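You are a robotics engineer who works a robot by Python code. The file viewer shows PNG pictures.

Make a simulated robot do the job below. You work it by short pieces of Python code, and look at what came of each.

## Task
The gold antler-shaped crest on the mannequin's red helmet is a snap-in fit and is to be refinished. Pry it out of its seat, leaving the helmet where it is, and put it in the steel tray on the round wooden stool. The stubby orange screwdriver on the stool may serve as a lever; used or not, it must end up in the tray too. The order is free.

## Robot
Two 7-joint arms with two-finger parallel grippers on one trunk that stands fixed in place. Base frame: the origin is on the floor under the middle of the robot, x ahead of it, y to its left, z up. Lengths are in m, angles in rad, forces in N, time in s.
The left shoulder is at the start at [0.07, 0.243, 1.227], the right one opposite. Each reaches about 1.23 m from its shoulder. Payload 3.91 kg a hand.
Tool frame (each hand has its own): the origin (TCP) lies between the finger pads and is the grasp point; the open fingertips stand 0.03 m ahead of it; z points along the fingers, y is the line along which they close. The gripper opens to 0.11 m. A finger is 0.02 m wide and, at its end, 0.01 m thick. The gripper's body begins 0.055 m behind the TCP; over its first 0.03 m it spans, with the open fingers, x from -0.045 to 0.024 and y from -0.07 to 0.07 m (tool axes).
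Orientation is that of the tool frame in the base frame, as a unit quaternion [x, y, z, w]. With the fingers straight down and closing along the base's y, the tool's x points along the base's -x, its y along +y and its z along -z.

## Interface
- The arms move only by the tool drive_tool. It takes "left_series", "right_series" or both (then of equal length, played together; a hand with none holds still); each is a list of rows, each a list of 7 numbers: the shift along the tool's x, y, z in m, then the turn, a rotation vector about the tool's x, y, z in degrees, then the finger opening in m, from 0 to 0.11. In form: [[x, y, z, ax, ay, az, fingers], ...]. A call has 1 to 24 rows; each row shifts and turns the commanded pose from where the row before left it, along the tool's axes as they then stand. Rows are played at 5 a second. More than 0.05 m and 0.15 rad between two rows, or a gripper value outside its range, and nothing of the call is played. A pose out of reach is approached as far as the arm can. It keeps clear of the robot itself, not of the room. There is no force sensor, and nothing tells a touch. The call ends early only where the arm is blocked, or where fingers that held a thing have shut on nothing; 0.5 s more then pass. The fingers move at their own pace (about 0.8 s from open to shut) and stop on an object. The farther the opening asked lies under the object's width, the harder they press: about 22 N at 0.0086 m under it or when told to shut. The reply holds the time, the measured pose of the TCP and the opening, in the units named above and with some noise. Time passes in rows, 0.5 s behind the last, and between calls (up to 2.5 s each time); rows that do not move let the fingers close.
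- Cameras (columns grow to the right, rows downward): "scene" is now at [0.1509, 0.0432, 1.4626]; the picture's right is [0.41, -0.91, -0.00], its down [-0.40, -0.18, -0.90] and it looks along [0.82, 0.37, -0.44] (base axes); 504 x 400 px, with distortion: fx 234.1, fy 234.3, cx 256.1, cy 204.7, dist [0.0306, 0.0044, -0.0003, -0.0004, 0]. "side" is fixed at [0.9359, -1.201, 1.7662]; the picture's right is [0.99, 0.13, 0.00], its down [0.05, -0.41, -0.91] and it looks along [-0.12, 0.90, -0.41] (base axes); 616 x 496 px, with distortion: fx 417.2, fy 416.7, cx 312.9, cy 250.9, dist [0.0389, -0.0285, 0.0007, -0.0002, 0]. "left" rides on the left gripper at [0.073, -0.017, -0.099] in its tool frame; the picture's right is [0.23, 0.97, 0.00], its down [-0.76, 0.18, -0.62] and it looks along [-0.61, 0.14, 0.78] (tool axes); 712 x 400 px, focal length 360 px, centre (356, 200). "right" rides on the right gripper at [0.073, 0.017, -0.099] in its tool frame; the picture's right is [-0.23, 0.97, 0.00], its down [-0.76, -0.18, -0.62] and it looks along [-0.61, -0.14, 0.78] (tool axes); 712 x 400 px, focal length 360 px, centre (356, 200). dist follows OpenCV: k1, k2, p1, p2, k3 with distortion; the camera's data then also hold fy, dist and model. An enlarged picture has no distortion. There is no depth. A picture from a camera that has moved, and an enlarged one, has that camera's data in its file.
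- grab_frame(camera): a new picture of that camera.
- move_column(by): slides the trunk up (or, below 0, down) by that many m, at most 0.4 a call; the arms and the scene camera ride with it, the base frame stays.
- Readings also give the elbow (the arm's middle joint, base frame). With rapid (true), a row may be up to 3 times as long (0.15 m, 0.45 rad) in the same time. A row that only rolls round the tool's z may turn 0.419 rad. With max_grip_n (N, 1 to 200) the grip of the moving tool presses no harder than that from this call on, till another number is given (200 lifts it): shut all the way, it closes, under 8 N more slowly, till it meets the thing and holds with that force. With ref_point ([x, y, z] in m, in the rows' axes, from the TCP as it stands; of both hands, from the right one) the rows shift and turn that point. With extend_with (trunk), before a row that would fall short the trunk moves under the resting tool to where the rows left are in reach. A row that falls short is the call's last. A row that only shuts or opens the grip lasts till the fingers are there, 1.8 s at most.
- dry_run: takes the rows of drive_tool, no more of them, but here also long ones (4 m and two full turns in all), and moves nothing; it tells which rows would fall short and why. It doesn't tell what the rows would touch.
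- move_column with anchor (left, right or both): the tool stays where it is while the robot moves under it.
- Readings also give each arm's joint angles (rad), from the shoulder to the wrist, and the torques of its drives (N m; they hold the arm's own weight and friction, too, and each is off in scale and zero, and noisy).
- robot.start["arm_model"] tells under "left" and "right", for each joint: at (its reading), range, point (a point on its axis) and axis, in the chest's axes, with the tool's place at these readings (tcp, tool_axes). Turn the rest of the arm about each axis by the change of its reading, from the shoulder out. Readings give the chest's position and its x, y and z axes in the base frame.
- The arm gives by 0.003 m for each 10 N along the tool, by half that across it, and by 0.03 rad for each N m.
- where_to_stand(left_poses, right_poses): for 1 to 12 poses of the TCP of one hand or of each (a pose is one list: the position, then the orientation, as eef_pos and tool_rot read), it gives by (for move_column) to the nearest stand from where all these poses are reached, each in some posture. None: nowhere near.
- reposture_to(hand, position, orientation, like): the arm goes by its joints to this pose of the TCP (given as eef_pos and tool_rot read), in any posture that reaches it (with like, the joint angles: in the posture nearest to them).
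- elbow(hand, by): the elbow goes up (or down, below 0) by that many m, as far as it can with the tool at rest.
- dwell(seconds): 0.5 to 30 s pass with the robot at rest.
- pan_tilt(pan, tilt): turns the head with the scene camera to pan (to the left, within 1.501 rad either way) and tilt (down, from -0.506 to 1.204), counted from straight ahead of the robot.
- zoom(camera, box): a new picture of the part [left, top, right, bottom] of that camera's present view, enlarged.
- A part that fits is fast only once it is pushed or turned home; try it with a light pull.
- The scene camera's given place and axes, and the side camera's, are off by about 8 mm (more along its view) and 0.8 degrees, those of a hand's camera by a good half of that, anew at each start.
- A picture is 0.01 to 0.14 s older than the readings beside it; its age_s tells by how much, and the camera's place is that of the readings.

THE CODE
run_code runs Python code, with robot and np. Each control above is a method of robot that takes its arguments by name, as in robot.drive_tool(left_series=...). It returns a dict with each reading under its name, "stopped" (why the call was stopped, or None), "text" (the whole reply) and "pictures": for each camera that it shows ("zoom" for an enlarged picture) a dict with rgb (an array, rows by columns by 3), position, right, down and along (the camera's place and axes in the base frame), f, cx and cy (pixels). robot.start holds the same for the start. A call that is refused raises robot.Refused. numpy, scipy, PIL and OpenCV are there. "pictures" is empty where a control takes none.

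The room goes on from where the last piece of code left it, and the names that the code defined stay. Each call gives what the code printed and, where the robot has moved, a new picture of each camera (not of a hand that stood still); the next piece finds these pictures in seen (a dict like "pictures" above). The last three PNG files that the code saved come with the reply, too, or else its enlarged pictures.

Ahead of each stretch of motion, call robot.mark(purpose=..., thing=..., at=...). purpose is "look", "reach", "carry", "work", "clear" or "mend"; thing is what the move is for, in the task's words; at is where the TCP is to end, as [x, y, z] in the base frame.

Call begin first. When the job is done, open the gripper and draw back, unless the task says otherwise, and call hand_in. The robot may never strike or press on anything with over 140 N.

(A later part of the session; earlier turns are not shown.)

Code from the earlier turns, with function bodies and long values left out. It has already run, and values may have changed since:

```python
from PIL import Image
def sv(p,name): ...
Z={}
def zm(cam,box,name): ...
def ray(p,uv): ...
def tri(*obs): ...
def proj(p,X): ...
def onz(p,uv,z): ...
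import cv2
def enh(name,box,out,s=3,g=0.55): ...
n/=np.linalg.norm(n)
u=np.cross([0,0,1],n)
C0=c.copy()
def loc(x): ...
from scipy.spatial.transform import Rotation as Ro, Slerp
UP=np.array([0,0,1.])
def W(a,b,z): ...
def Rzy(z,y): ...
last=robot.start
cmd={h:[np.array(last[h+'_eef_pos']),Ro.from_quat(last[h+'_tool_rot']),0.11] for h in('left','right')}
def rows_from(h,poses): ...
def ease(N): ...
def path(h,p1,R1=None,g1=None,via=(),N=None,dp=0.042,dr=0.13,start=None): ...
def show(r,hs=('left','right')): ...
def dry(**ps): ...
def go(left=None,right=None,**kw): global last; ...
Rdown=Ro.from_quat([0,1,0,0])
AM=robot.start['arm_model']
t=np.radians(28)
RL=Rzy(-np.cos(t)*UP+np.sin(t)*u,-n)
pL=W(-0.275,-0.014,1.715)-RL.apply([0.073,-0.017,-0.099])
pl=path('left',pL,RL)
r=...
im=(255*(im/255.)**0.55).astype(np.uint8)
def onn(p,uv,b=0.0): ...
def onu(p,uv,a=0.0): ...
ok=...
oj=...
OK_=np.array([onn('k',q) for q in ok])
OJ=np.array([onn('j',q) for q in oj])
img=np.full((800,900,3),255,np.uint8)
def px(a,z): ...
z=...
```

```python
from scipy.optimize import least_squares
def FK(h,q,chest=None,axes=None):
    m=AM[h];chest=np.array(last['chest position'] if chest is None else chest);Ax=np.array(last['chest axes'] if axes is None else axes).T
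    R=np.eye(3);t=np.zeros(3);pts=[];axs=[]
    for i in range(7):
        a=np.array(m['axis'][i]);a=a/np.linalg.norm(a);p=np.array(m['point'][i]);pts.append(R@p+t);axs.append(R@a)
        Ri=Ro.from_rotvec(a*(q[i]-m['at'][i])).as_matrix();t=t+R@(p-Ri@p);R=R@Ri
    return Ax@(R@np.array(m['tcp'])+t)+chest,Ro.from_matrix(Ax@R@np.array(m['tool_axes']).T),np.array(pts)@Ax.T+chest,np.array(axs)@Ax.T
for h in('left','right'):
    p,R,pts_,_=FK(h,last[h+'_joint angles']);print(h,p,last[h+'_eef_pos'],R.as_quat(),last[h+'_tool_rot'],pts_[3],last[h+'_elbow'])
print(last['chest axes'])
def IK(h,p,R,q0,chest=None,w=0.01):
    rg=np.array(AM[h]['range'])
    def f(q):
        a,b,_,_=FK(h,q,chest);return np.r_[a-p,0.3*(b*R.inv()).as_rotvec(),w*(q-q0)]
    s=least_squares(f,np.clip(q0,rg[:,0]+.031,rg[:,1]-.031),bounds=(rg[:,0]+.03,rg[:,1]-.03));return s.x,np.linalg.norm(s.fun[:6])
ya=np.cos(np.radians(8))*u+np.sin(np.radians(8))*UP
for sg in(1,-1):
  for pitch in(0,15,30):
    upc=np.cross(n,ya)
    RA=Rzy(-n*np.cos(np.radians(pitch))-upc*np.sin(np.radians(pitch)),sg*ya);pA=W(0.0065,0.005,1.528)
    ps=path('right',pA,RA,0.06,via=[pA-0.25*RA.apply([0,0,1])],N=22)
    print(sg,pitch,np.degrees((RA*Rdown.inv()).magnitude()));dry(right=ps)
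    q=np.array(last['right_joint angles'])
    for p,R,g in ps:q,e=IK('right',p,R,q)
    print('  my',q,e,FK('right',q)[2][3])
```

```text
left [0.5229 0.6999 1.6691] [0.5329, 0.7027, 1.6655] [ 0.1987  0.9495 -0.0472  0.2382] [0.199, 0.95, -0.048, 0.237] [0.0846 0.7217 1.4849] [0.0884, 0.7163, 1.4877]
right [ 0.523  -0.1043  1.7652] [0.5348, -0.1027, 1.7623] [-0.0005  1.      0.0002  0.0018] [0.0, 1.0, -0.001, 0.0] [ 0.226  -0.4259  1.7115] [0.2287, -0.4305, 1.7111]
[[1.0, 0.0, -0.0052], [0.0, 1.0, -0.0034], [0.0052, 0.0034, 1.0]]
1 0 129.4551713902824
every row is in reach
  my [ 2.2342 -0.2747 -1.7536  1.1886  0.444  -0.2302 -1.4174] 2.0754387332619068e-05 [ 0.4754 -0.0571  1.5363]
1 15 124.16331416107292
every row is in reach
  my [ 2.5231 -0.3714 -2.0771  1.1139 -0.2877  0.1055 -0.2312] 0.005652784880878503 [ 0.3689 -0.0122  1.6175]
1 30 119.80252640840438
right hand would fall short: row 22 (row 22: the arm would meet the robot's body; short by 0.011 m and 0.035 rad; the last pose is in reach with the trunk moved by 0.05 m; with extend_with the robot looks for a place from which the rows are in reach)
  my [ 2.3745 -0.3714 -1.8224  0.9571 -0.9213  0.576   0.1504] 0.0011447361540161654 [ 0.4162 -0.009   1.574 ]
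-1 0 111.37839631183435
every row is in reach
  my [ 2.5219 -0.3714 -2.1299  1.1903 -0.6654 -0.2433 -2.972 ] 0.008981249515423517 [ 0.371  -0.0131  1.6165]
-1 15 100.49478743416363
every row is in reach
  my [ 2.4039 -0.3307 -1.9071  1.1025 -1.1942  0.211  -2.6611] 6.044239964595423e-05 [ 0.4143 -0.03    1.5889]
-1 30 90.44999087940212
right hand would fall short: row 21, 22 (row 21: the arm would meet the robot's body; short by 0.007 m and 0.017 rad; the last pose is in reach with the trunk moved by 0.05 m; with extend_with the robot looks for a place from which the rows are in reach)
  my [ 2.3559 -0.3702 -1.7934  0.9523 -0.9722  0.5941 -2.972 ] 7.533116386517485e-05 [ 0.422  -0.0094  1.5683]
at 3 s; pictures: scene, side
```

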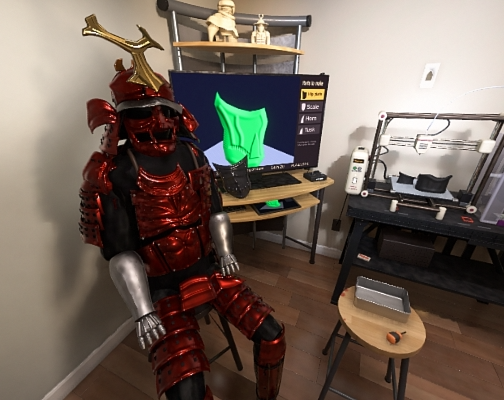

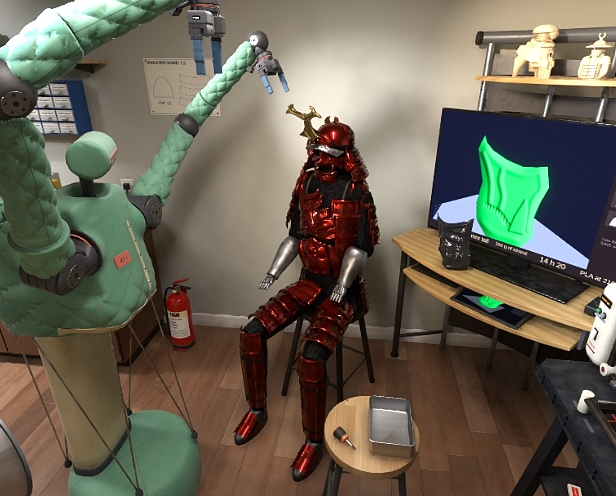

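```python
upc=np.cross(n,ya);print(upc)
pit=np.radians(-12)
RA=Rzy(-n*np.cos(pit)-upc*np.sin(pit),ya);zA=RA.apply([0,0,1])
G=W(0.0065,-0.006,1.528)   # middle of the stem
pre=G-0.075*zA
ps=path('right',pre,RA,0.058,via=[pre+0.2*n+0.02*UP],N=22)
r=dry(right=ps+path('right',G-0.008*zA,start=ps[-1]) [-1:])
rw=np.array(rows_from('right',ps));print(np.linalg.norm(rw[:,:3],axis=1).max(),np.radians(np.linalg.norm(rw[:,3:6],axis=1).max()))
if 'every row' in r['text']:
    robot.mark(purpose='reach',thing='gold antler-shaped crest',at=list(map(float,G-0.008*zA)))
    r=go(right=ps);show(r,['left'])
```

```text
[-0.1274  0.056   0.9903]
every row is in reach
0.03825282427666736 0.12670882975296385
t 9.2 stopped None chest [0.0087, 0.0087, 1.226]
right [0.6492 0.5427 1.5146] err [-0.0028 -0.0013  0.002 ] rot err [ 0.0012  0.0026 -0.0023] w 0.057 
  q [1.943, -0.129, -1.463, 1.466, 0.052, -0.459, -1.478] 
  tq [40.92, 6.55, 18.25, -8.79, 0.27, -0.29, -0.12] elbow [0.5652, -0.1361, 1.4233]
t 9.2 stopped None chest [0.0087, 0.0087, 1.226]
left [0.5308 0.7019 1.6639] err [-0.0026 -0.0016  0.002 ] rot err [ 0.003  -0.0009  0.0018] w 0.1101 
  q [0.061, 2.026, 0.667, 1.337, 2.129, -1.855, -0.258] 
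  tq [12.59, 41.99, 12.79, -4.9, 0.08, 0.36, -0.14] elbow [0.0839, 0.7166, 1.4857]
at 9 s; pictures: scene, right, side
```

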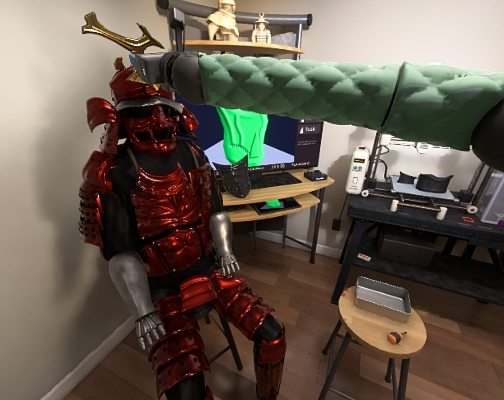

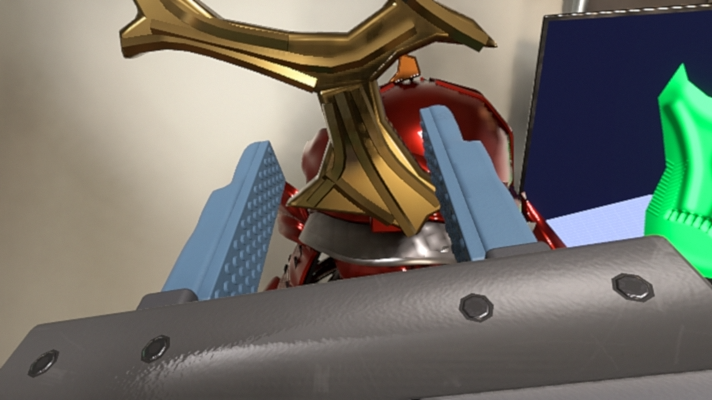

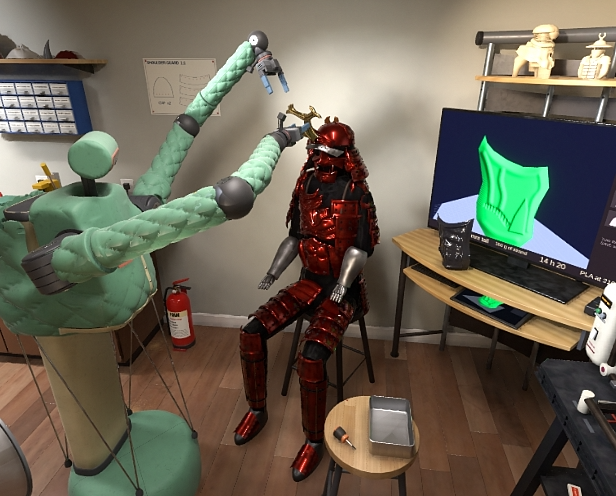

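```python
def gf(cam,name):
    Z[name]=robot.grab_frame(camera=cam)['pictures'][cam];return Z[name]
def meas(h,r=None):
    r=r or last;return np.array(r[h+'_eef_pos']),Ro.from_quat(r[h+'_tool_rot'])
def ov(name,polys,out,s=2):
    im=cv2.resize(Z[name]['rgb'],None,fx=s,fy=s,interpolation=cv2.INTER_CUBIC)
    for pts,col in polys:cv2.polylines(im,[np.array([(proj(name,x)+.0)*s for x in pts]).astype(np.int32)],True,col,1,cv2.LINE_AA)
    Image.fromarray(im).save(out)
gf('right','R1');gf('left','L2')
p,R=meas('right');w=last['right_gripper_width']/2
tips=[([p+R.apply([x,s*(w+y),0.03]) for x,y in((-.01,0),(.01,0),(.01,.01),(-.01,.01))],(255,0,255)) for s in(1,-1)]
outl=[W(a,0,z) for a,_,z in OJ]
ov('R1',[(outl,(0,255,0))]+tips,'r1.png');ov('L2',[(outl,(0,255,0))]+tips,'l2.png')
print(tri(('R1',(318,93)),('j',(274,213)),('k',(257,234))));print(onn('R1',(318,93)),onn('R1',(377,82)),onn('R1',(286,204)),onn('R1',(496,46)),onn('R1',(123,56)))
```

```text
(array([0.6595, 0.612 , 1.537 ]), [0.003, 0.0015, 0.0022])
[-0.015   0.      1.5355] [0.0145 0.     1.5384] [-0.042  -0.      1.4749] [0.07 0.   1.55] [-0.108   0.      1.5604]
at 9 s; pictures: r1.png, l2.png
```

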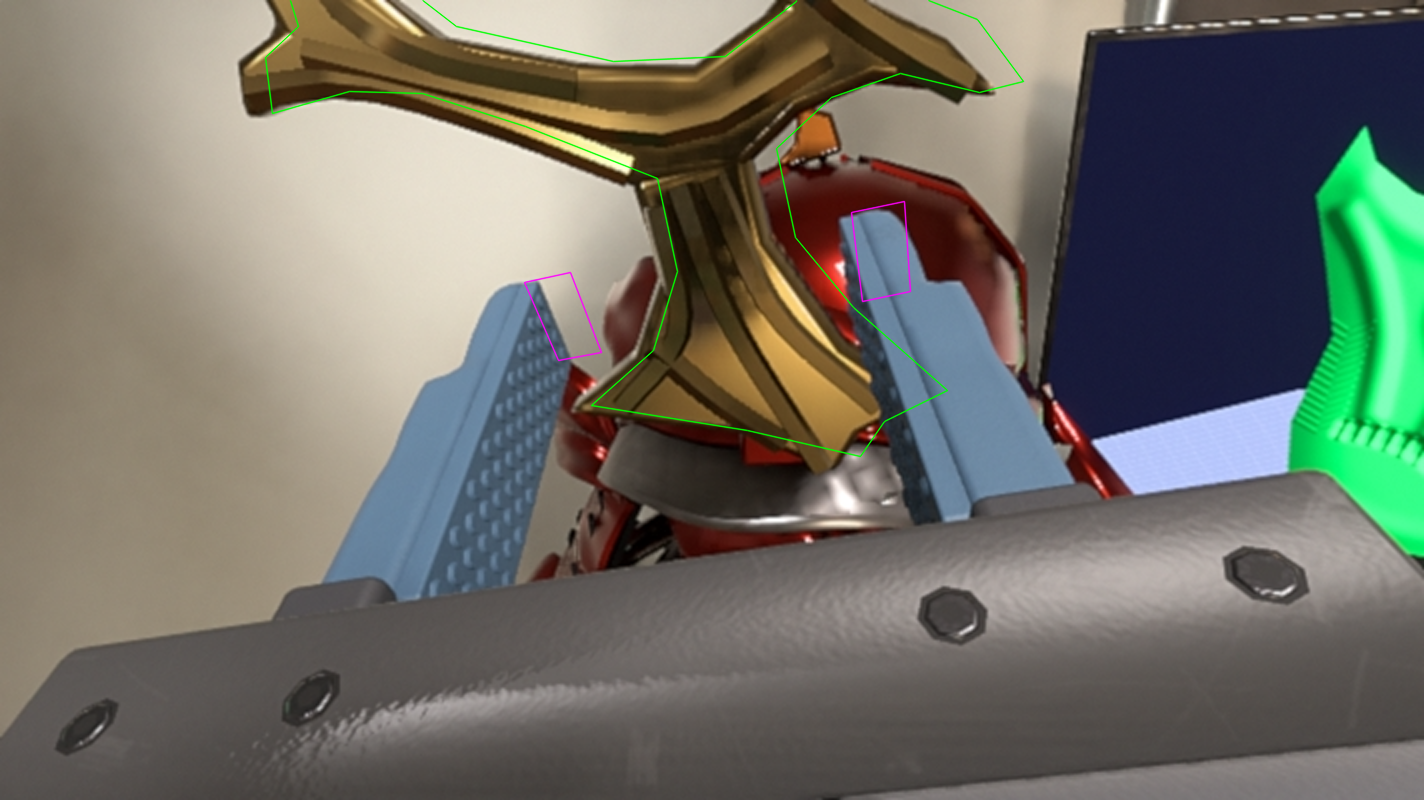

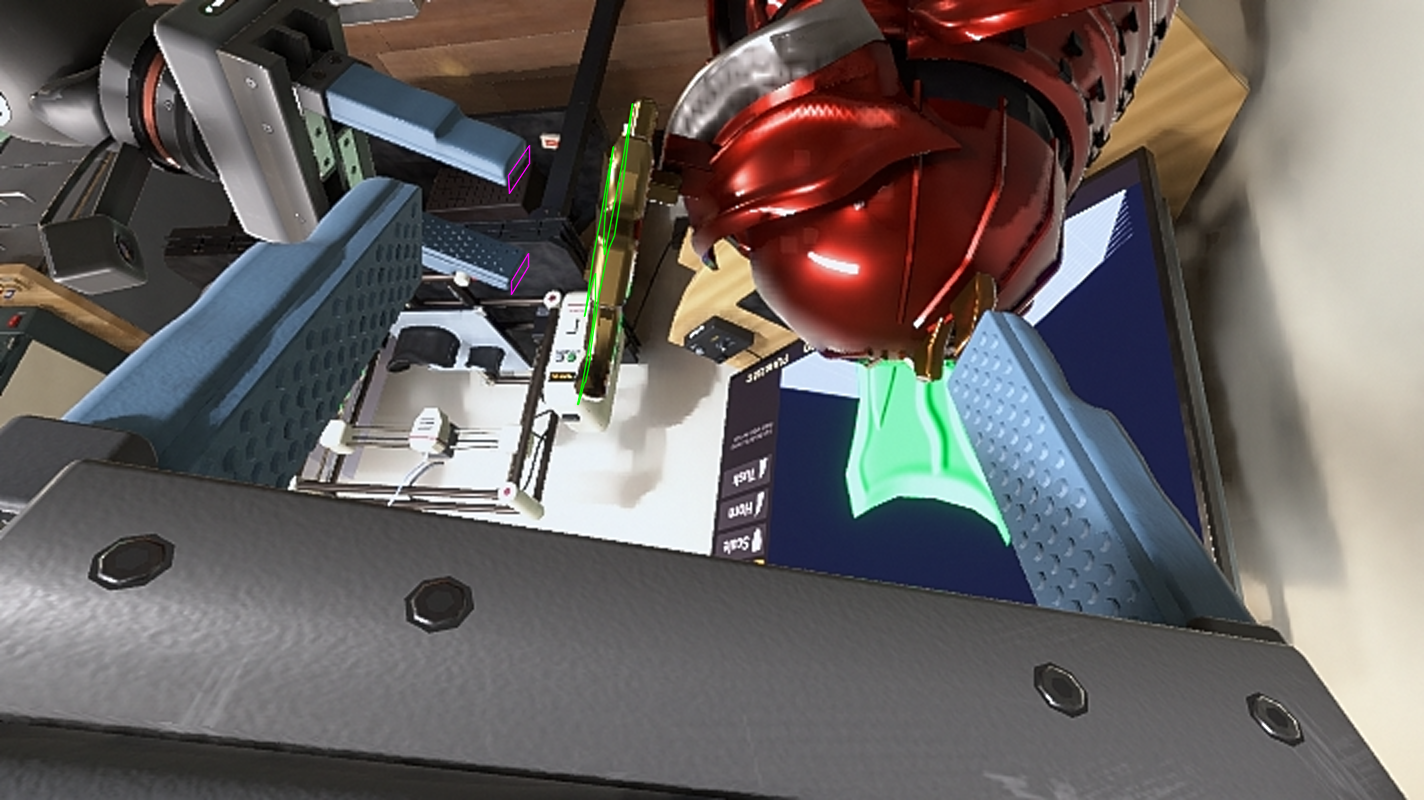

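```python
def sync(h):
    p,R=meas(h);cmd[h][0]=p
sync('right')
G=W(0.006,-0.006,1.5275);pG=G-0.010*zA
ps=path('right',pG,N=5)
ps+=[(pG,RA,0.058),(pG,RA,0.0)]
r=go(right=ps);r0=r
gf('left','L3');c_=proj('L3',W(0.02,-0.02,1.49));print(c_)
box=[220,48,434,168];zm('left',box,'s0');zm('side',[275,90,375,190],'t0')
```

```text
t 11.7 stopped None chest [0.0087, 0.0092, 1.226]
right [0.6765 0.6025 1.5258] err [ 0.0011 -0.0006  0.0004] rot err [0.0009 0.0026 0.    ] w 0.0 
  q [1.955, -0.25, -1.468, 1.25, 0.052, -0.363, -1.473] 
  tq [41.19, 8.96, 16.82, -8.72, 0.44, -0.32, -0.1] elbow [0.5466, -0.0725, 1.4219]
[327.4814 109.3089]
at 13 s; pictures: scene, right, side, s0.png, t0.png
```

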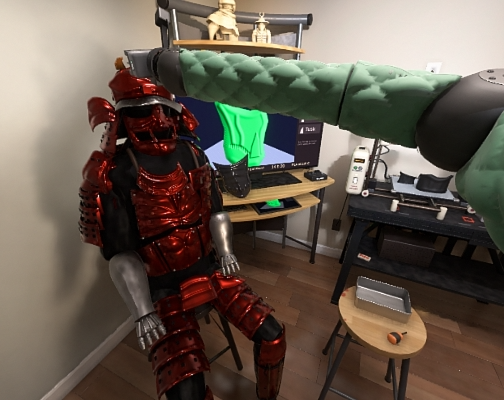

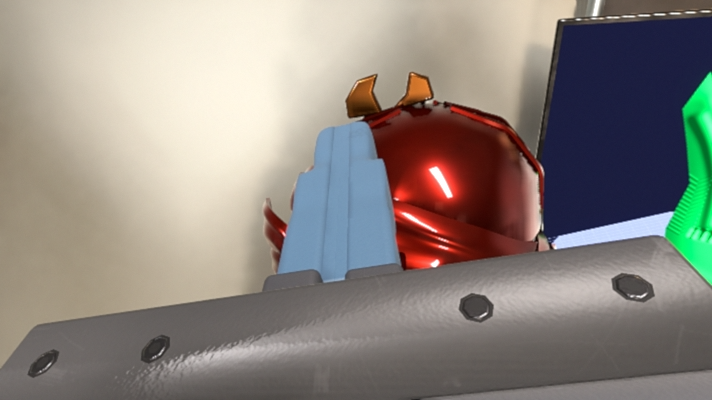

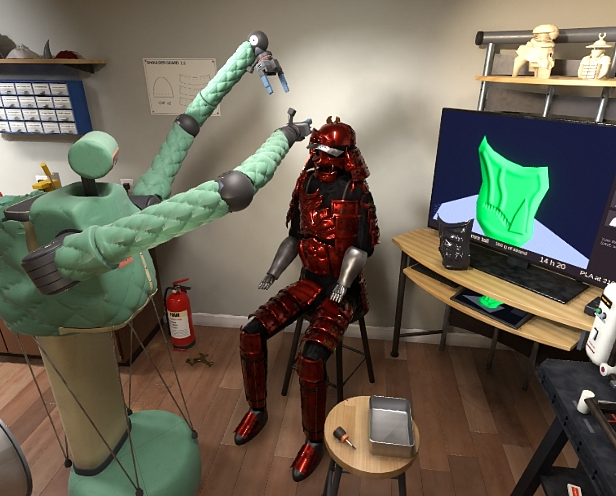

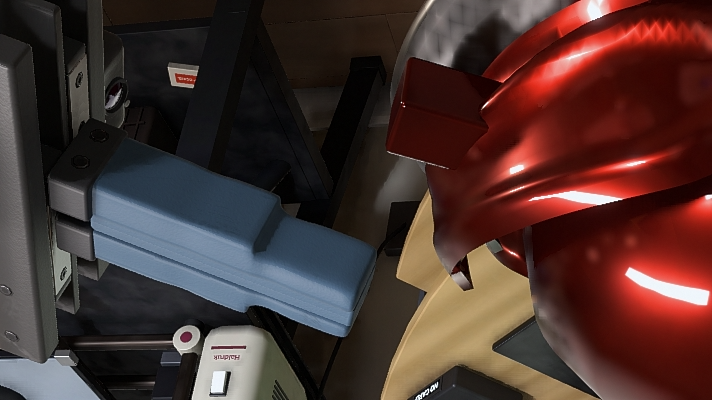

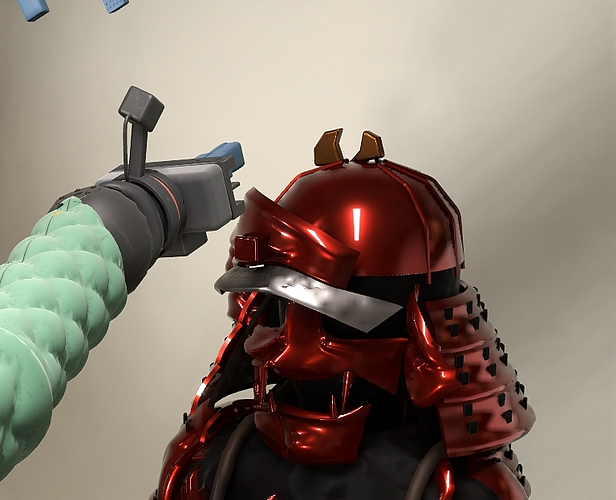

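```python
print(r0['text'])
z=zm('side',[168,335,230,385],'u0')
print(onz('u0',(308,250),0.01))
z=zm('side',[110,260,380,480],'u1')
```

```text
time: 11.7
left_eef_pos: [0.5306, 0.7017, 1.6641]
left_tool_rot: [0.199, 0.95, -0.048, 0.237]
left_gripper_width: 0.1101
left_joint angles: [0.061, 2.028, 0.667, 1.337, 2.129, -1.855, -0.257]
left_joint torques: [12.14, 40.86, 13.11, -4.28, -0.03, 0.51, -0.15]
left_elbow: [0.0822, 0.7188, 1.4874]
right_eef_pos: [0.6765, 0.6025, 1.5258]
right_tool_rot: [0.497, 0.388, 0.673, -0.388]
right_gripper_width: 0.0
right_joint angles: [1.955, -0.25, -1.468, 1.25, 0.052, -0.363, -1.473]
right_joint torques: [41.19, 8.96, 16.82, -8.72, 0.44, -0.32, -0.1]
right_elbow: [0.5466, -0.0725, 1.4219]
right joints allow a turn about the tool's z of: [1.571, -1.571]
trunk travel left (down, up): [-0.672, 0.268]
chest position: [0.0087, 0.0092, 1.226]
chest axes: [[1.0, -0.0001, -0.0071], [0.0, 1.0, -0.007], [0.0071, 0.007, 1.0]]
head pan, tilt: [0.419, 0.45]
[-0.0712  0.8542  0.01  ]
at 13 s; pictures: u0.png, u1.png
```

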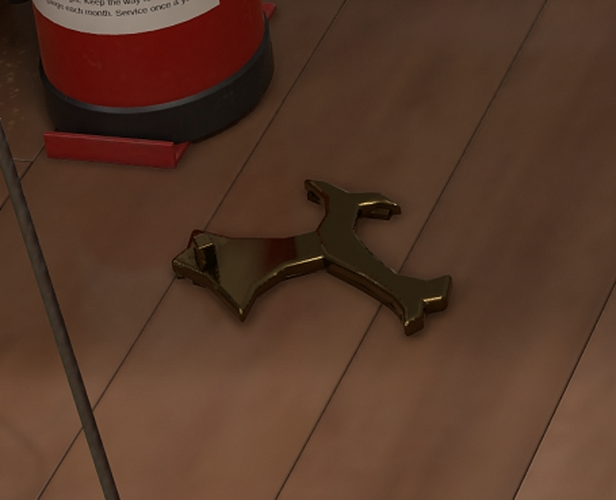

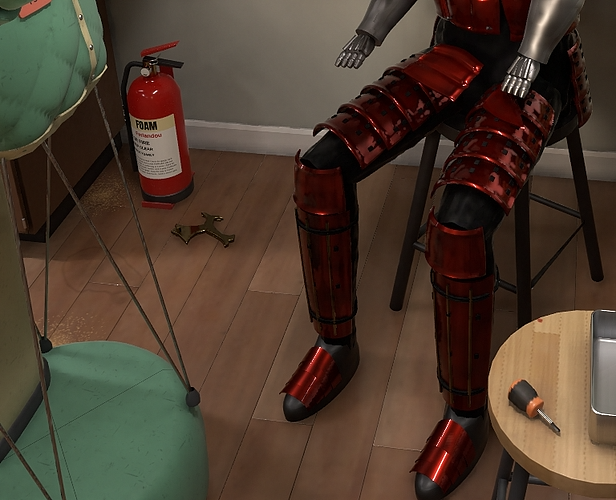

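```python
zm('left',[230,20,550,200],'p1');zm('side',[290,115,352,165],'e1')
Image.fromarray(np.vstack([Z['p']['rgb'],Z['p1']['rgb']])).save('cmp1.png')
Image.fromarray(np.hstack([Z['e']['rgb'],Z['e1']['rgb']])).save('cmp2.png')
enh('u0',[140,150,480,360],'u2.png',4)
```

```text
at 13 s; pictures: cmp1.png, cmp2.png, u2.png
```

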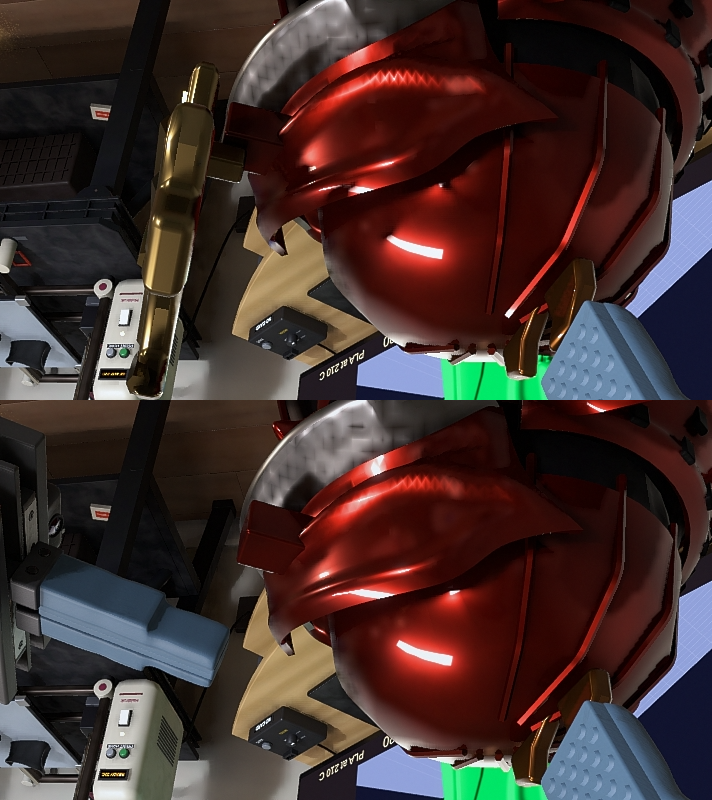

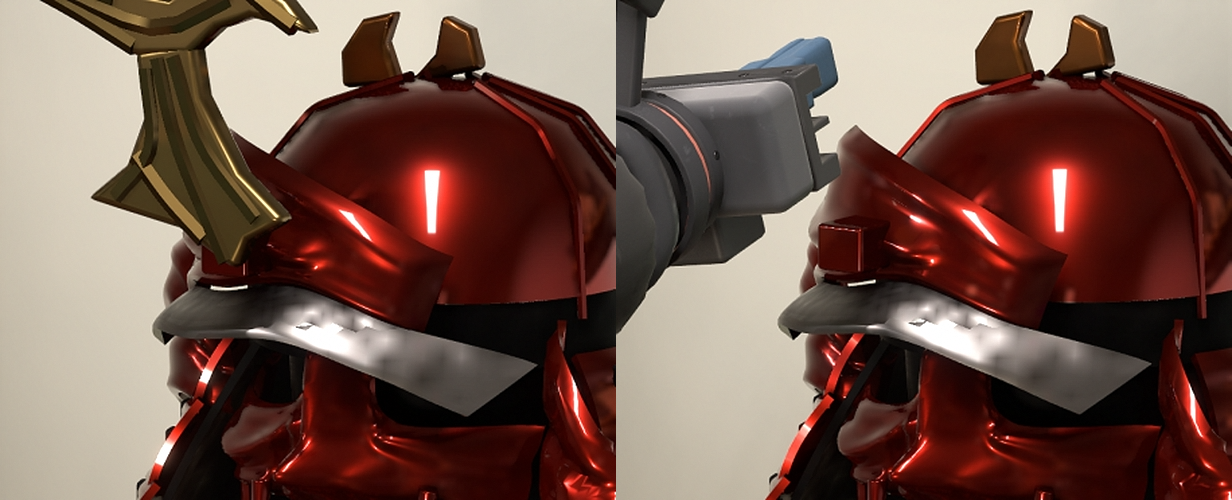

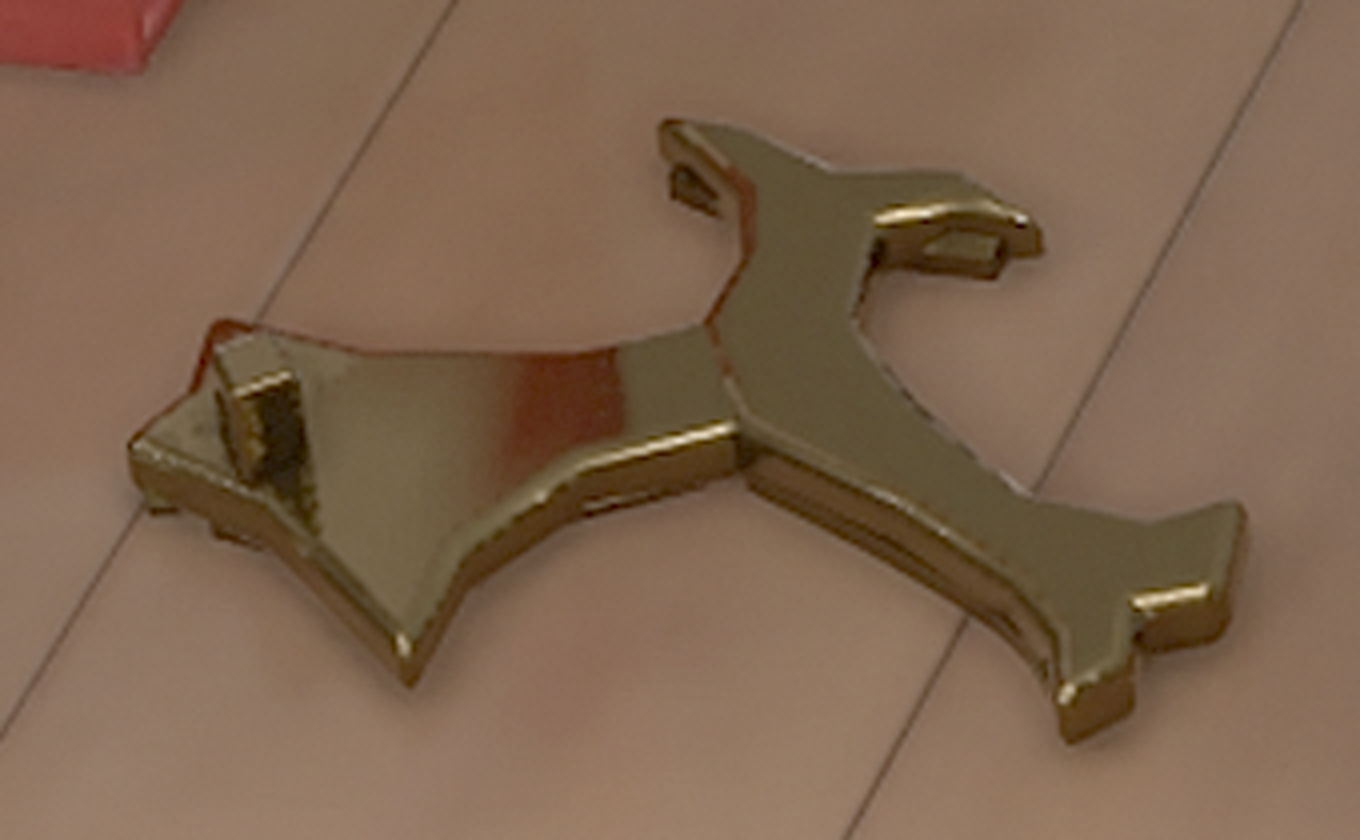

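```python
def u2(x,y):return (140+x/4,150+y/4)
model=dict(BL=(-0.036,1.476),BB=(0.039,1.454),BR=(0.064,1.475),Rlow=(0.076,1.552),Rtop=(0.016,1.597),Ltop=(-0.067,1.601),Llow=(-0.102,1.560))
def fit2d(obs):
    A=np.array([(-(model[k][0]-0.0065),model[k][1]-1.528) for k in obs]);B=np.array([obs[k][:2] for k in obs])
    a=A-A.mean(0);b=B-B.mean(0);th=np.arctan2((a[:,0]*b[:,1]-a[:,1]*b[:,0]).sum(),(a*b).sum())
    R2=np.array([[np.cos(th),-np.sin(th)],[np.sin(th),np.cos(th)]]);s=((a@R2.T)*b).sum()/(a*a).sum()
    t=B.mean(0)-s*R2@A.mean(0)
    return t,np.degrees(th)+90,s,np.abs(s*A@R2.T+t-B).max()
ob=dict(BL=(405,645),BB=(132,445),BR=(220,322),Rlow=(665,122),Rtop=(1040,228),Ltop=(1242,505),Llow=(1065,697))
print('stem centre, heading of crest-up, scale, res',fit2d({k:onz('u0',u2(*v),0.014) for k,v in ob.items()}))
print('extinguisher base',onz('u0',(165,145),0),onz('u0',(275,70),0),onz('u0',(42,90),0),onz('u0',(175,168),0),onz('u0',(45,158),0))
print('wall base',onz('u1',(195,147),0),onz('u1',(420,172),0),'cabinet',onz('u1',(45,240),0),onz('u1',(125,150),0))
print('feet',onz('u1',(290,420),0),onz('u1',(355,370),0),onz('u1',(400,498),0),'stool leg',onz('u1',(397,308),0))
Z['S0']=robot.start['pictures']['scene'];Z['D0']=robot.start['pictures']['side']
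print('knees',tri(('S0',(180,385)),('D0',(253,328))),tri(('S0',(268,328)),('D0',(314,350))),'hands',tri(('S0',(150,335)),('D0',(266,283))),tri(('S0',(229,268)),('D0',(337,295))))
zm('side',[0,40,300,380],'v0')
def Rlean(head,lean,flip):
    h_=np.array([np.cos(np.radians(head)),np.sin(np.radians(head)),0]);y=np.cross(UP,h_)*flip
    return Rzy(h_*np.sin(np.radians(lean))-UP*np.cos(np.radians(lean)),y)
for lean in(20,25,30,35):
  for fl in(1,-1):
    print(lean,fl,[robot.where_to_stand(left_poses=[[-0.07,0.85,0.03,*Rlean(hd,lean,fl).as_quat()]])['text'] for hd in(15,195)],
      robot.where_to_stand(left_poses=[[1.035,-0.14,z,*Rlean(-25,lean,fl).as_quat()] for z in(0.65,0.75)])['text'])
```

```text
stem centre, heading of crest-up, scale, res (array([-0.0726,  0.8493]), np.float64(38.96369371891973), np.float64(0.9866716778490268), np.float64(0.002601019047966613))
extinguisher base [-0.2133  0.9579  0.    ] [-0.1713  1.0469 -0.    ] [-0.3216  1.0046  0.    ] [-0.1967  0.9353  0.    ] [-0.2876  0.9342  0.    ]
wall base [-0.2509  1.25    0.    ] [0.4901 1.2106 0.    ] cabinet [-0.4931  0.762  -0.    ] [-0.4668  1.2049  0.    ]
feet [0.3602 0.2652 0.    ] [0.4704 0.4218 0.    ] [0.6376 0.1091 0.    ] stool leg [ 0.53   0.632 -0.   ]
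knees (array([0.4347, 0.4409, 0.5917]), [0.0084, 0.0084]) (array([0.7436, 0.2581, 0.6159]), [0.0096, 0.0096]) hands (array([0.466 , 0.5592, 0.7634]), [0.0101, 0.0101]) (array([0.8269, 0.4746, 0.7746]), [0.006, 0.006])
20 1 ['by: -0.5', 'by: -0.5'] by: -0.3
20 -1 ['by: -0.5', 'by: -0.5'] by: -0.3
25 1 ['by: -0.5', 'by: -0.5'] by: -0.3
25 -1 ['by: -0.5', 'by: -0.5'] by: -0.3
30 1 ['by: -0.5', 'by: -0.5'] by: -0.3
30 -1 ['by: -0.5', 'by: -0.5'] by: -0.3
35 1 ['by: -0.5', 'by: -0.5'] by: -0.3
35 -1 ['by: -0.5', 'by: -0.5'] by: -0.3
at 13 s; pictures: scene, side, v0.png
```

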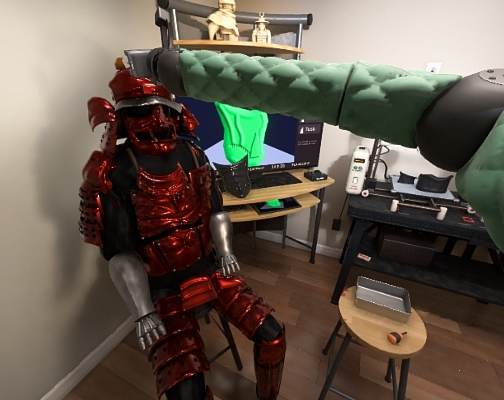

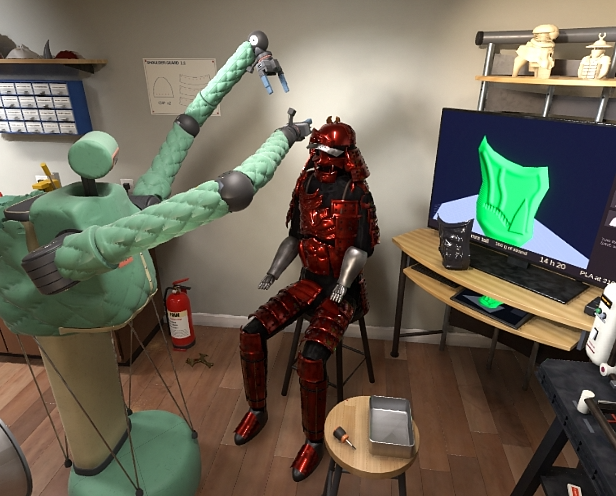

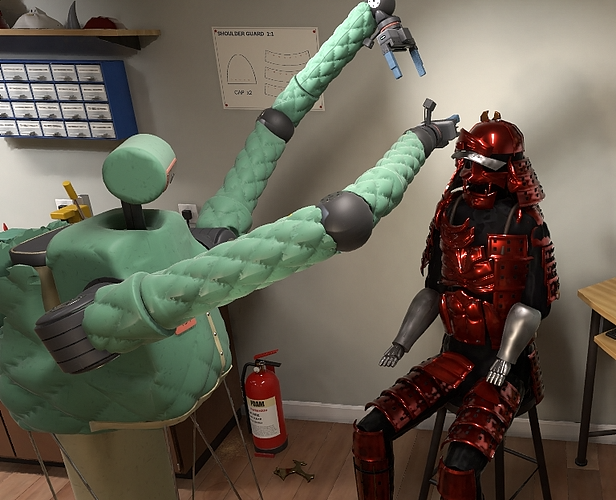

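```python
last=r0
sync('left');sync('right')
ch=np.array(last['chest position'])
def sim(h,ps,q,dz0=0,dz1=None,pr=4):
    dz1=dz0 if dz1 is None else dz1
    for i,(p,R,g) in enumerate(ps):
        c=ch+UP*(dz0+(dz1-dz0)*(i+1)/len(ps))
        q,e=IK(h,p,R,q,c)
        if i%pr==pr-1 or i==len(ps)-1:print('   ',i,p.round(2),q.round(2),round(e,3),'elb',FK(h,q,c)[2][3].round(2))
    return q
for hd in(211,31):
    RF=Rlean(hd,25,-1);zF=RF.apply([0,0,1])
    pF=np.array([-0.0726,0.8493,0.01])-0.22*zF
    ps=path('left',pF+0.55*UP,RF,0.11,via=[[0.05,0.85,1.65]],N=24)
    print(hd,pF);dry(left=ps)
    q=sim('left',ps,np.array(last['left_joint angles']))
    RT=Rlean(-25,25,-1)
    dy=-25-hd
    ps2=[]
    for s in np.linspace(0,1,25)[1:]:
        a=np.radians(97-118*s);rr=0.65+0.35*s
        ps2.append((np.array([0.07+rr*np.cos(a),0.243+rr*np.sin(a),min(1.0,0.2+4*s) if s<0.8 else 1.0-(s-.8)*1.5]),Rlean(hd+dy*s,25,-1),0))
    q=sim('left',ps2,q,-0.55,-0.3)
```

```text
211 [0.0071 0.8972 0.2094]
every row is in reach
    3 [0.41 0.74 1.65] [ 0.43  2.02  0.33  1.42  2.16 -1.98 -0.21] 0.0 elb [0.   0.73 1.46]
    7 [0.23 0.8  1.53] [ 1.02  2.27 -0.47  1.65  2.22 -1.98 -0.31] 0.0 elb [-0.19  0.68  1.43]
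    11 [0.11 0.84 1.33] [ 1.27  2.45 -0.97  1.86  2.03 -1.89 -0.36] 0.0 elb [-0.3   0.62  1.36]
    15 [0.05 0.87 1.11] [ 1.35  2.51 -1.43  1.94  1.78 -1.7  -0.31] 0.0 elb [-0.33  0.6   1.32]
    19 [0.02 0.89 0.88] [ 1.41  2.38 -1.88  1.83  1.57 -1.49 -0.13] 0.0 elb [-0.29  0.65  1.27]
    23 [0.01 0.9  0.76] [ 1.5   2.25 -2.14  1.68  1.53 -1.38 -0.02] 0.0 elb [-0.24  0.69  1.23]
    3 [0.23 0.93 0.87] [ 0.7   2.3  -0.76  1.59  1.84 -1.98 -0.67] 0.0 elb [-0.13  0.67  0.99]
    7 [0.48 0.89 1.  ] [ 0.11  2.31 -0.23  1.38  1.89 -1.81 -1.19] 0.0 elb [0.07 0.66 1.11]
    11 [0.72 0.75 1.  ] [-0.31  2.38  0.16  1.34  1.93 -1.54 -1.55] 0.0 elb [0.23 0.62 1.16]
    15 [0.91 0.52 1.  ] [-0.64  2.54  0.52  1.28  1.95 -1.33 -1.91] 0.0 elb [0.37 0.54 1.19]
    19 [1.01 0.22 0.95] [-1.12  2.54  1.28  1.36  1.56 -1.31 -2.15] 0.042 elb [0.5  0.53 1.07]
    23 [ 1.   -0.12  0.7 ] [-1.12  2.54  0.98  1.79  1.51 -0.57 -2.35] 0.265 elb [0.5  0.53 1.1 ]
31 [-0.1523  0.8014  0.2094]
left hand would fall short: row 14, 15, 16, 17, 18, 19, 20, 21, 22, 23, 24 (row 14: joint 2, 6 at its end (1 is at the shoulder); short by 0.011 m and 0.017 rad; another posture of the arm reaches the last pose; with extend_with the robot looks for a place from which the rows are in reach)
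    3 [0.41 0.74 1.65] [ 0.45  1.98  0.35  1.44  2.14 -1.98 -0.52] 0.0 elb [0.   0.74 1.44]
    7 [0.2  0.79 1.53] [ 1.2   2.22 -0.48  1.71  2.18 -1.98 -1.2 ] 0.0 elb [-0.21  0.69  1.37]
    11 [0.06 0.81 1.34] [ 1.66  2.48 -0.94  1.98  1.94 -1.96 -1.89] 0.0 elb [-0.34  0.61  1.21]
    15 [-0.05  0.81  1.12] [ 2.03  2.54 -1.28  1.98  1.52 -1.98 -2.56] 0.107 elb [-0.31  0.59  1.05]
    19 [-0.12  0.81  0.88] [ 0.64  2.47 -2.22  2.05  0.86  0.29 -2.14] 0.002 elb [-0.19  0.61  1.53]
    23 [-0.15  0.8   0.76] [ 1.05  2.47 -2.45  1.92  0.72  0.17 -2.42] 0.0 elb [-0.3   0.61  1.4 ]
    3 [0.23 0.93 0.87] [ 0.93  2.49 -0.96  1.73 -0.96  1.23 -0.22] 0.0 elb [-0.24  0.6   0.98]
    7 [0.48 0.89 1.  ] [ 0.43  2.31 -0.47  1.48 -0.85  1.26 -0.17] 0.0 elb [-0.05  0.66  1.09]
    11 [0.72 0.75 1.  ] [-0.11  2.33 -0.05  1.41 -0.76  1.1  -0.11] 0.0 elb [0.15 0.65 1.16]
    15 [0.91 0.52 1.  ] [-0.53  2.54  0.3   1.3  -0.67  1.   -0.02] 0.0 elb [0.33 0.55 1.21]
    19 [1.01 0.22 0.95] [-1.12  2.54  1.27  1.3  -1.38  1.19  0.4 ] 0.022 elb [0.5  0.53 1.07]
    23 [ 1.   -0.12  0.7 ] [-1.12  2.54  0.98  1.79 -1.63  0.57  0.79] 0.265 elb [0.5  0.53 1.1 ]
at 13 s; pictures: scene, side
```

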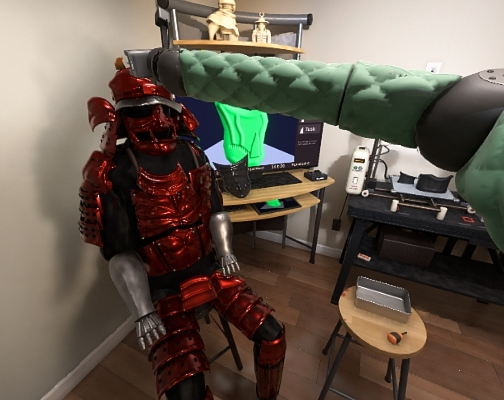

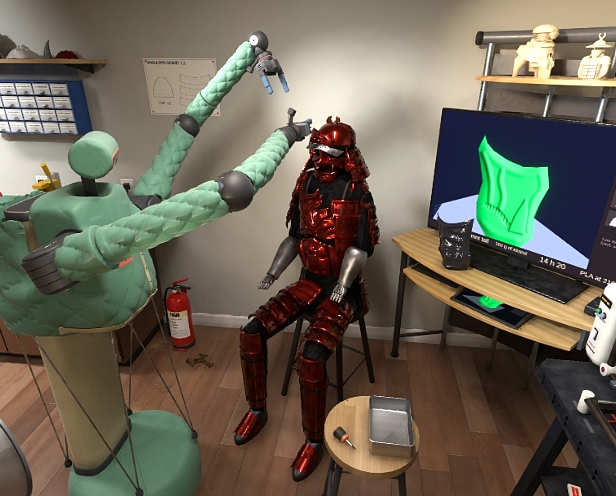

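```python
RF=Rlean(211,25,-1);zF=RF.apply([0,0,1]);pF=np.array([-0.0726,0.8493,0.01])-0.22*zF
RS=Rlean(-41,12,-1)
pr_=path('right',np.array([0.66,-0.38,1.38]),RS,0.07,via=[cmd['right'][0]+0.35*n],N=24,dp=.05)
rw=np.array(rows_from('right',pr_));print(np.linalg.norm(rw[:,:3],axis=1).max(),np.radians(np.linalg.norm(rw[:,3:6],axis=1).max()))
qr=sim('right',pr_,np.array(last['right_joint angles']))
Rm=Slerp([0,1],Ro.concatenate([cmd['left'][1],RF]))(0.5)
pl=path('left',np.array([0.2,0.86,1.33]),Rm,0.11,via=[[0.28,0.8,1.62]],N=24)
ql=sim('left',pl,np.array(last['left_joint angles']))
dry(left=pl,right=pr_)
for q0 in([0.8,1.4,-0.8,1.6,2.0,-1.2,-0.3],[1.5,1.4,-1.4,1.6,2.0,-1.2,-0.3],[2.0,1.4,-1.8,1.6,2.0,-1.2,-0.3],[1.5,1.4,-1.4,1.6,-1.0,1.2,2.5]):
    q,e=IK('left',pF+0.55*UP,RF,np.array(q0),ch);print(q,e,FK('left',q)[2][3])
    for s in np.linspace(0,1,5):print('    ',FK('left',ql+(q-ql)*s)[0])
    for dz in(-0.55,-0.6):
        q2,e=IK('left',pF+0.195*zF,RF,q,ch+dz*UP);print('  floor',q2,e,FK('left',q2,ch+dz*UP)[2][3])
```

```text
0.049831703865934746 0.11691862733588013
    3 [0.64 0.5  1.52] [ 2.07 -0.07 -1.53  1.55  0.34 -0.65 -1.44] 0.0 elb [ 0.54 -0.16  1.48]
    7 [0.61 0.31 1.5 ] [ 2.19  0.21 -1.52  1.93  0.81 -1.01 -1.38] 0.0 elb [ 0.51 -0.31  1.54]
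    11 [0.6  0.11 1.48] [ 2.24  0.5  -1.51  2.11  1.24 -1.23 -1.38] 0.0 elb [ 0.45 -0.46  1.54]
    15 [ 0.62 -0.08  1.44] [ 2.25  0.79 -1.55  2.14  1.58 -1.45 -1.46] 0.0 elb [ 0.39 -0.59  1.49]
    19 [ 0.64 -0.28  1.4 ] [ 2.24  1.01 -1.64  2.03  1.77 -1.72 -1.56] 0.0 elb [ 0.32 -0.67  1.43]
    23 [ 0.66 -0.38  1.38] [ 2.23  1.08 -1.71  1.91  1.8  -1.87 -1.62] 0.0 elb [ 0.3  -0.69  1.4 ]
    3 [0.48 0.72 1.65] [ 0.15  1.97  0.64  1.38  2.09 -1.95 -0.21] 0.0 elb [0.07 0.74 1.46]
    7 [0.39 0.76 1.61] [ 0.57  2.02  0.14  1.47  2.16 -1.98 -0.22] 0.0 elb [-0.03  0.74  1.45]
    11 [0.32 0.79 1.55] [ 0.86  2.11 -0.26  1.57  2.18 -1.98 -0.25] 0.0 elb [-0.11  0.72  1.43]
    15 [0.26 0.82 1.47] [ 1.06  2.19 -0.55  1.67  2.13 -1.96 -0.27] 0.0 elb [-0.17  0.7   1.4 ]
    19 [0.22 0.85 1.38] [ 1.17  2.27 -0.8   1.76  2.06 -1.91 -0.28] 0.0 elb [-0.22  0.68  1.38]
    23 [0.2  0.86 1.33] [ 1.2   2.3  -0.92  1.8   2.02 -1.86 -0.28] 0.0 elb [-0.24  0.67  1.37]
every row is in reach
[ 0.4585  1.9946 -1.8035  1.6834  2.1499 -0.7815 -0.2052] 0.00039493084010063146 [-0.0196  0.7587  1.3888]
     [0.2  0.86 1.33]
     [0.2608 0.8884 1.1736]
     [0.2474 0.9012 1.0054]
     [0.1587 0.9026 0.8571]
     [0.0073 0.8973 0.7594]
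  floor [ 0.4086  1.687  -2.048   1.5314  2.3767 -0.4683 -0.348 ] 0.0005163016673047363 [0.0443 0.7911 0.6931]
  floor [ 0.4544  1.7927 -2.0377  1.6138  2.2641 -0.5146 -0.2823] 0.0002833208529502627 [0.0188 0.7852 0.693 ]
[ 1.0432  2.0972 -2.0508  1.6831  1.8065 -1.0607 -0.0556] 0.00031324438402478567 [-0.1469  0.7347  1.3306]
     [0.2  0.86 1.33]
     [0.2204 0.9036 1.1749]
     [0.1943 0.9227 1.0159]
     [0.1213 0.919  0.8715]
     [0.0072 0.8974 0.7594]
  floor [ 1.0637  1.7871 -2.5356  1.5325  2.0677 -0.5905 -0.1633] 0.0008243086803560531 [-0.0265  0.7828  0.6922]
  floor [ 1.1738  1.9758 -2.4378  1.6136  1.8175 -0.7823 -0.0597] 0.00024562825515238486 [-0.1153  0.7567  0.6706]
[ 1.3628  2.197  -2.125   1.6828  1.6161 -1.2735 -0.0232] 0.00035705799542460595 [-0.2173  0.7069  1.2643]
     [0.2  0.86 1.33]
     [0.1921 0.9111 1.1822]
     [0.1566 0.9337 1.0297]
     [0.094  0.9279 0.8848]
     [0.0072 0.8974 0.7593]
  floor [ 1.0676  1.79   -2.5356  1.5339  2.06   -0.5935 -0.1581] 0.001429303859868132 [-0.0279  0.7825  0.6926]
  floor [ 1.5343  2.1928 -2.4646  1.6134  1.5274 -1.0795 -0.0224] 0.00016454059448189854 [-0.2254  0.7029  0.6052]
[ 0.5954  2.0099 -1.8715  1.6805 -1.0677  0.8365  2.972 ] 0.0015140378384409237 [-0.0481  0.7554  1.3803]
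     [0.2  0.86 1.33]
     [0.2737 1.047  1.2101]
     [0.3474 1.0979 1.1032]
     [0.3042 0.9944 0.8884]
     [0.0069 0.8978 0.7594]
  floor [ 0.5509  1.6973 -2.1666  1.5314 -0.816   0.4839  2.8274] 0.0005685149347013813 [0.0343 0.7904 0.6937]
  floor [ 0.5994  1.8117 -2.1391  1.6136 -0.9568  0.5476  2.9089] 0.00028117945266893646 [-0.0003  0.783   0.6927]
at 13 s; pictures: scene, side
```

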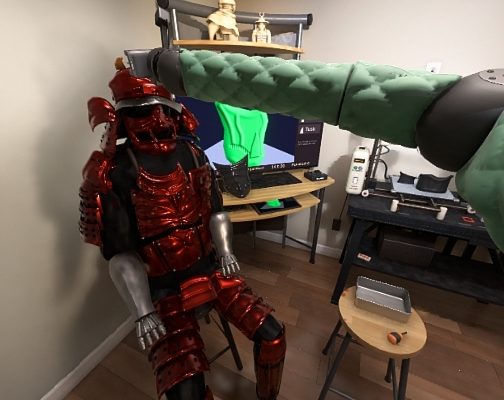

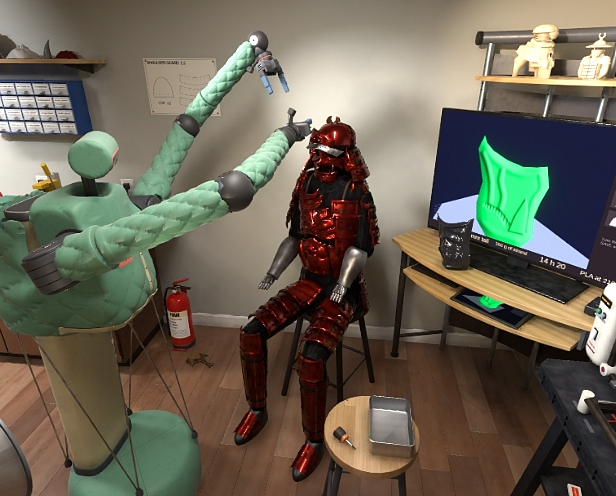

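```python
RS=Rlean(-41,15,-1)
pr_=path('right',np.array([0.66,-0.36,1.38]),RS,0.07,via=[cmd['right'][0]+0.35*n],N=24)
pl=path('left',pF+0.60*UP,RF,0.09,via=[[0.12,0.83,1.58]],N=24)
def mx(h,ps):
    rw=np.array(rows_from(h,ps));return np.linalg.norm(rw[:,:3],axis=1).max(),np.radians(np.linalg.norm(rw[:,3:6],axis=1).max())
print(mx('left',pl),mx('right',pr_))
def ease(N,k=0.10):
    t=(np.arange(N)+.5)/N;k=0.22 if N<20 else k;v=np.minimum(1,np.minimum(t,1-t)/k+0.15);s=np.cumsum(v);return s/s[-1]
pl=path('left',pF+0.61*UP,RF,0.09,via=[[0.15,0.83,1.55]],N=24)
print(mx('left',pl));r=dry(left=pl,right=pr_)
if 'every row' in r['text'] and mx('left',pl)[0]<0.05:
    robot.mark(purpose='mend',thing='gold antler-shaped crest, fallen to the floor',at=[-0.063,0.855,0.034])
    r=go(left=pl,right=pr_)
```

```text
(np.float64(0.053738823992157715), np.float64(0.06446600289967404)) (np.float64(0.04886541282737296), np.float64(0.11564883101917488))
(np.float64(0.04773950115141568), np.float64(0.05857036409338936))
every row is in reach
t 19.1 stopped None chest [0.0038, 0.0018, 1.2264]
left [0.0089 0.9015 0.8196] err [0.0018 0.0043 0.0002] rot err [ 0.0027 -0.005  -0.0024] w 0.091 
  q [1.196, 2.222, -1.979, 1.724, 1.703, -1.271, -0.054] 
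  tq [-15.56, 16.79, 13.46, -3.73, -0.11, -0.47, -0.08] elbow [-0.2149, 0.6949, 1.3237]
right [ 0.6608 -0.3577  1.3798] err [ 0.0008  0.0023 -0.0002] rot err [-0.0032 -0.0003  0.0022] w 0.069 
  q [2.231, 1.049, -1.705, 1.943, 1.768, -1.862, -1.569] 
  tq [29.69, -19.69, 16.19, -9.18, 0.56, -0.22, -0.06] elbow [0.3064, -0.6925, 1.4105]
at 19 s; pictures: scene, right, left, side
```

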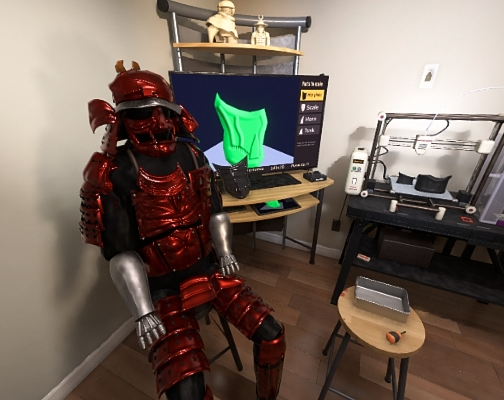

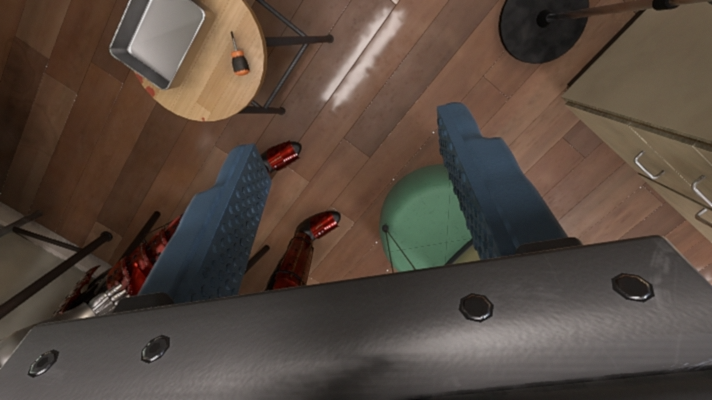

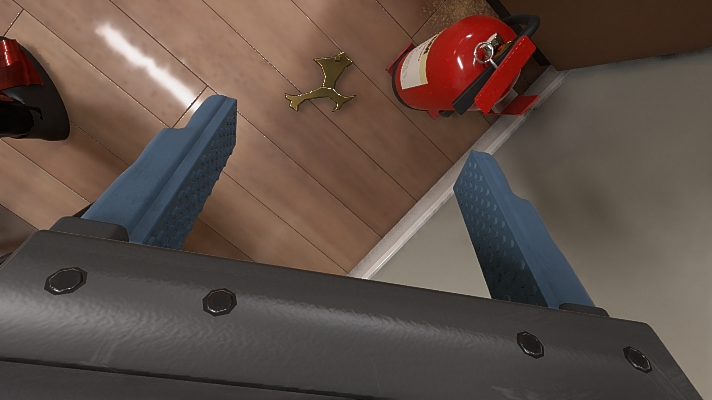

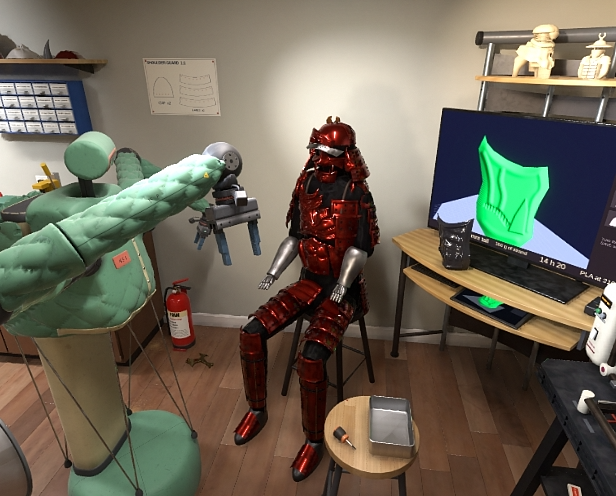

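```python
gf('right','R2');gf('left','L4')
print('lamp base',onz('R2',(543,20),0.03),'cab',onz('R2',(565,100),0),onz('R2',(640,15),0),onz('R2',(700,235),0))
b=onz('R2',(543,20),0.03)
for z in(0.3,0.6,0.9,1.2):print(z,proj('R2',[b[0],b[1],z]),proj('D0',[b[0],b[1],z]))
print('elbow down',[proj('D0',[0.306,-0.69,z]) for z in(1.41,1.1,0.85)])
print('left cab',onz('L4',(560,70),0),onz('L4',(490,5),0),'ext',onz('L4',(420,80),0.03))
zm('left',[260,45,385,120],'L4z');zm('right',[90,0,310,125],'R2z');zm('side',[0,330,200,496],'w0')
```

```text
lamp base [ 0.2592 -0.7993  0.03  ] cab [-0.0303 -0.6661  0.    ] [-0.0079 -1.0178 -0.    ] [-0.9509 -0.6273  0.    ]
0.3 [582.1447  14.9885] [ 66.5904 702.0849]
0.6 [655.5262   5.5352] [ 33.5444 639.368 ]
0.9 [812.2165 -14.6502] [ -9.7428 557.2148]
1.2 [1380.3435  -87.8385] [-68.9049 444.9332]
elbow down [array([-28.337 , 300.4543]), array([ 25.5944, 437.8115]), array([ 58.0738, 520.5329])]
left cab [-0.4987  1.2683  0.    ] [-0.4687  1.0169  0.    ] ext [-0.2185  1.0093  0.03  ]
at 19 s; pictures: L4z.png, R2z.png, w0.png
```

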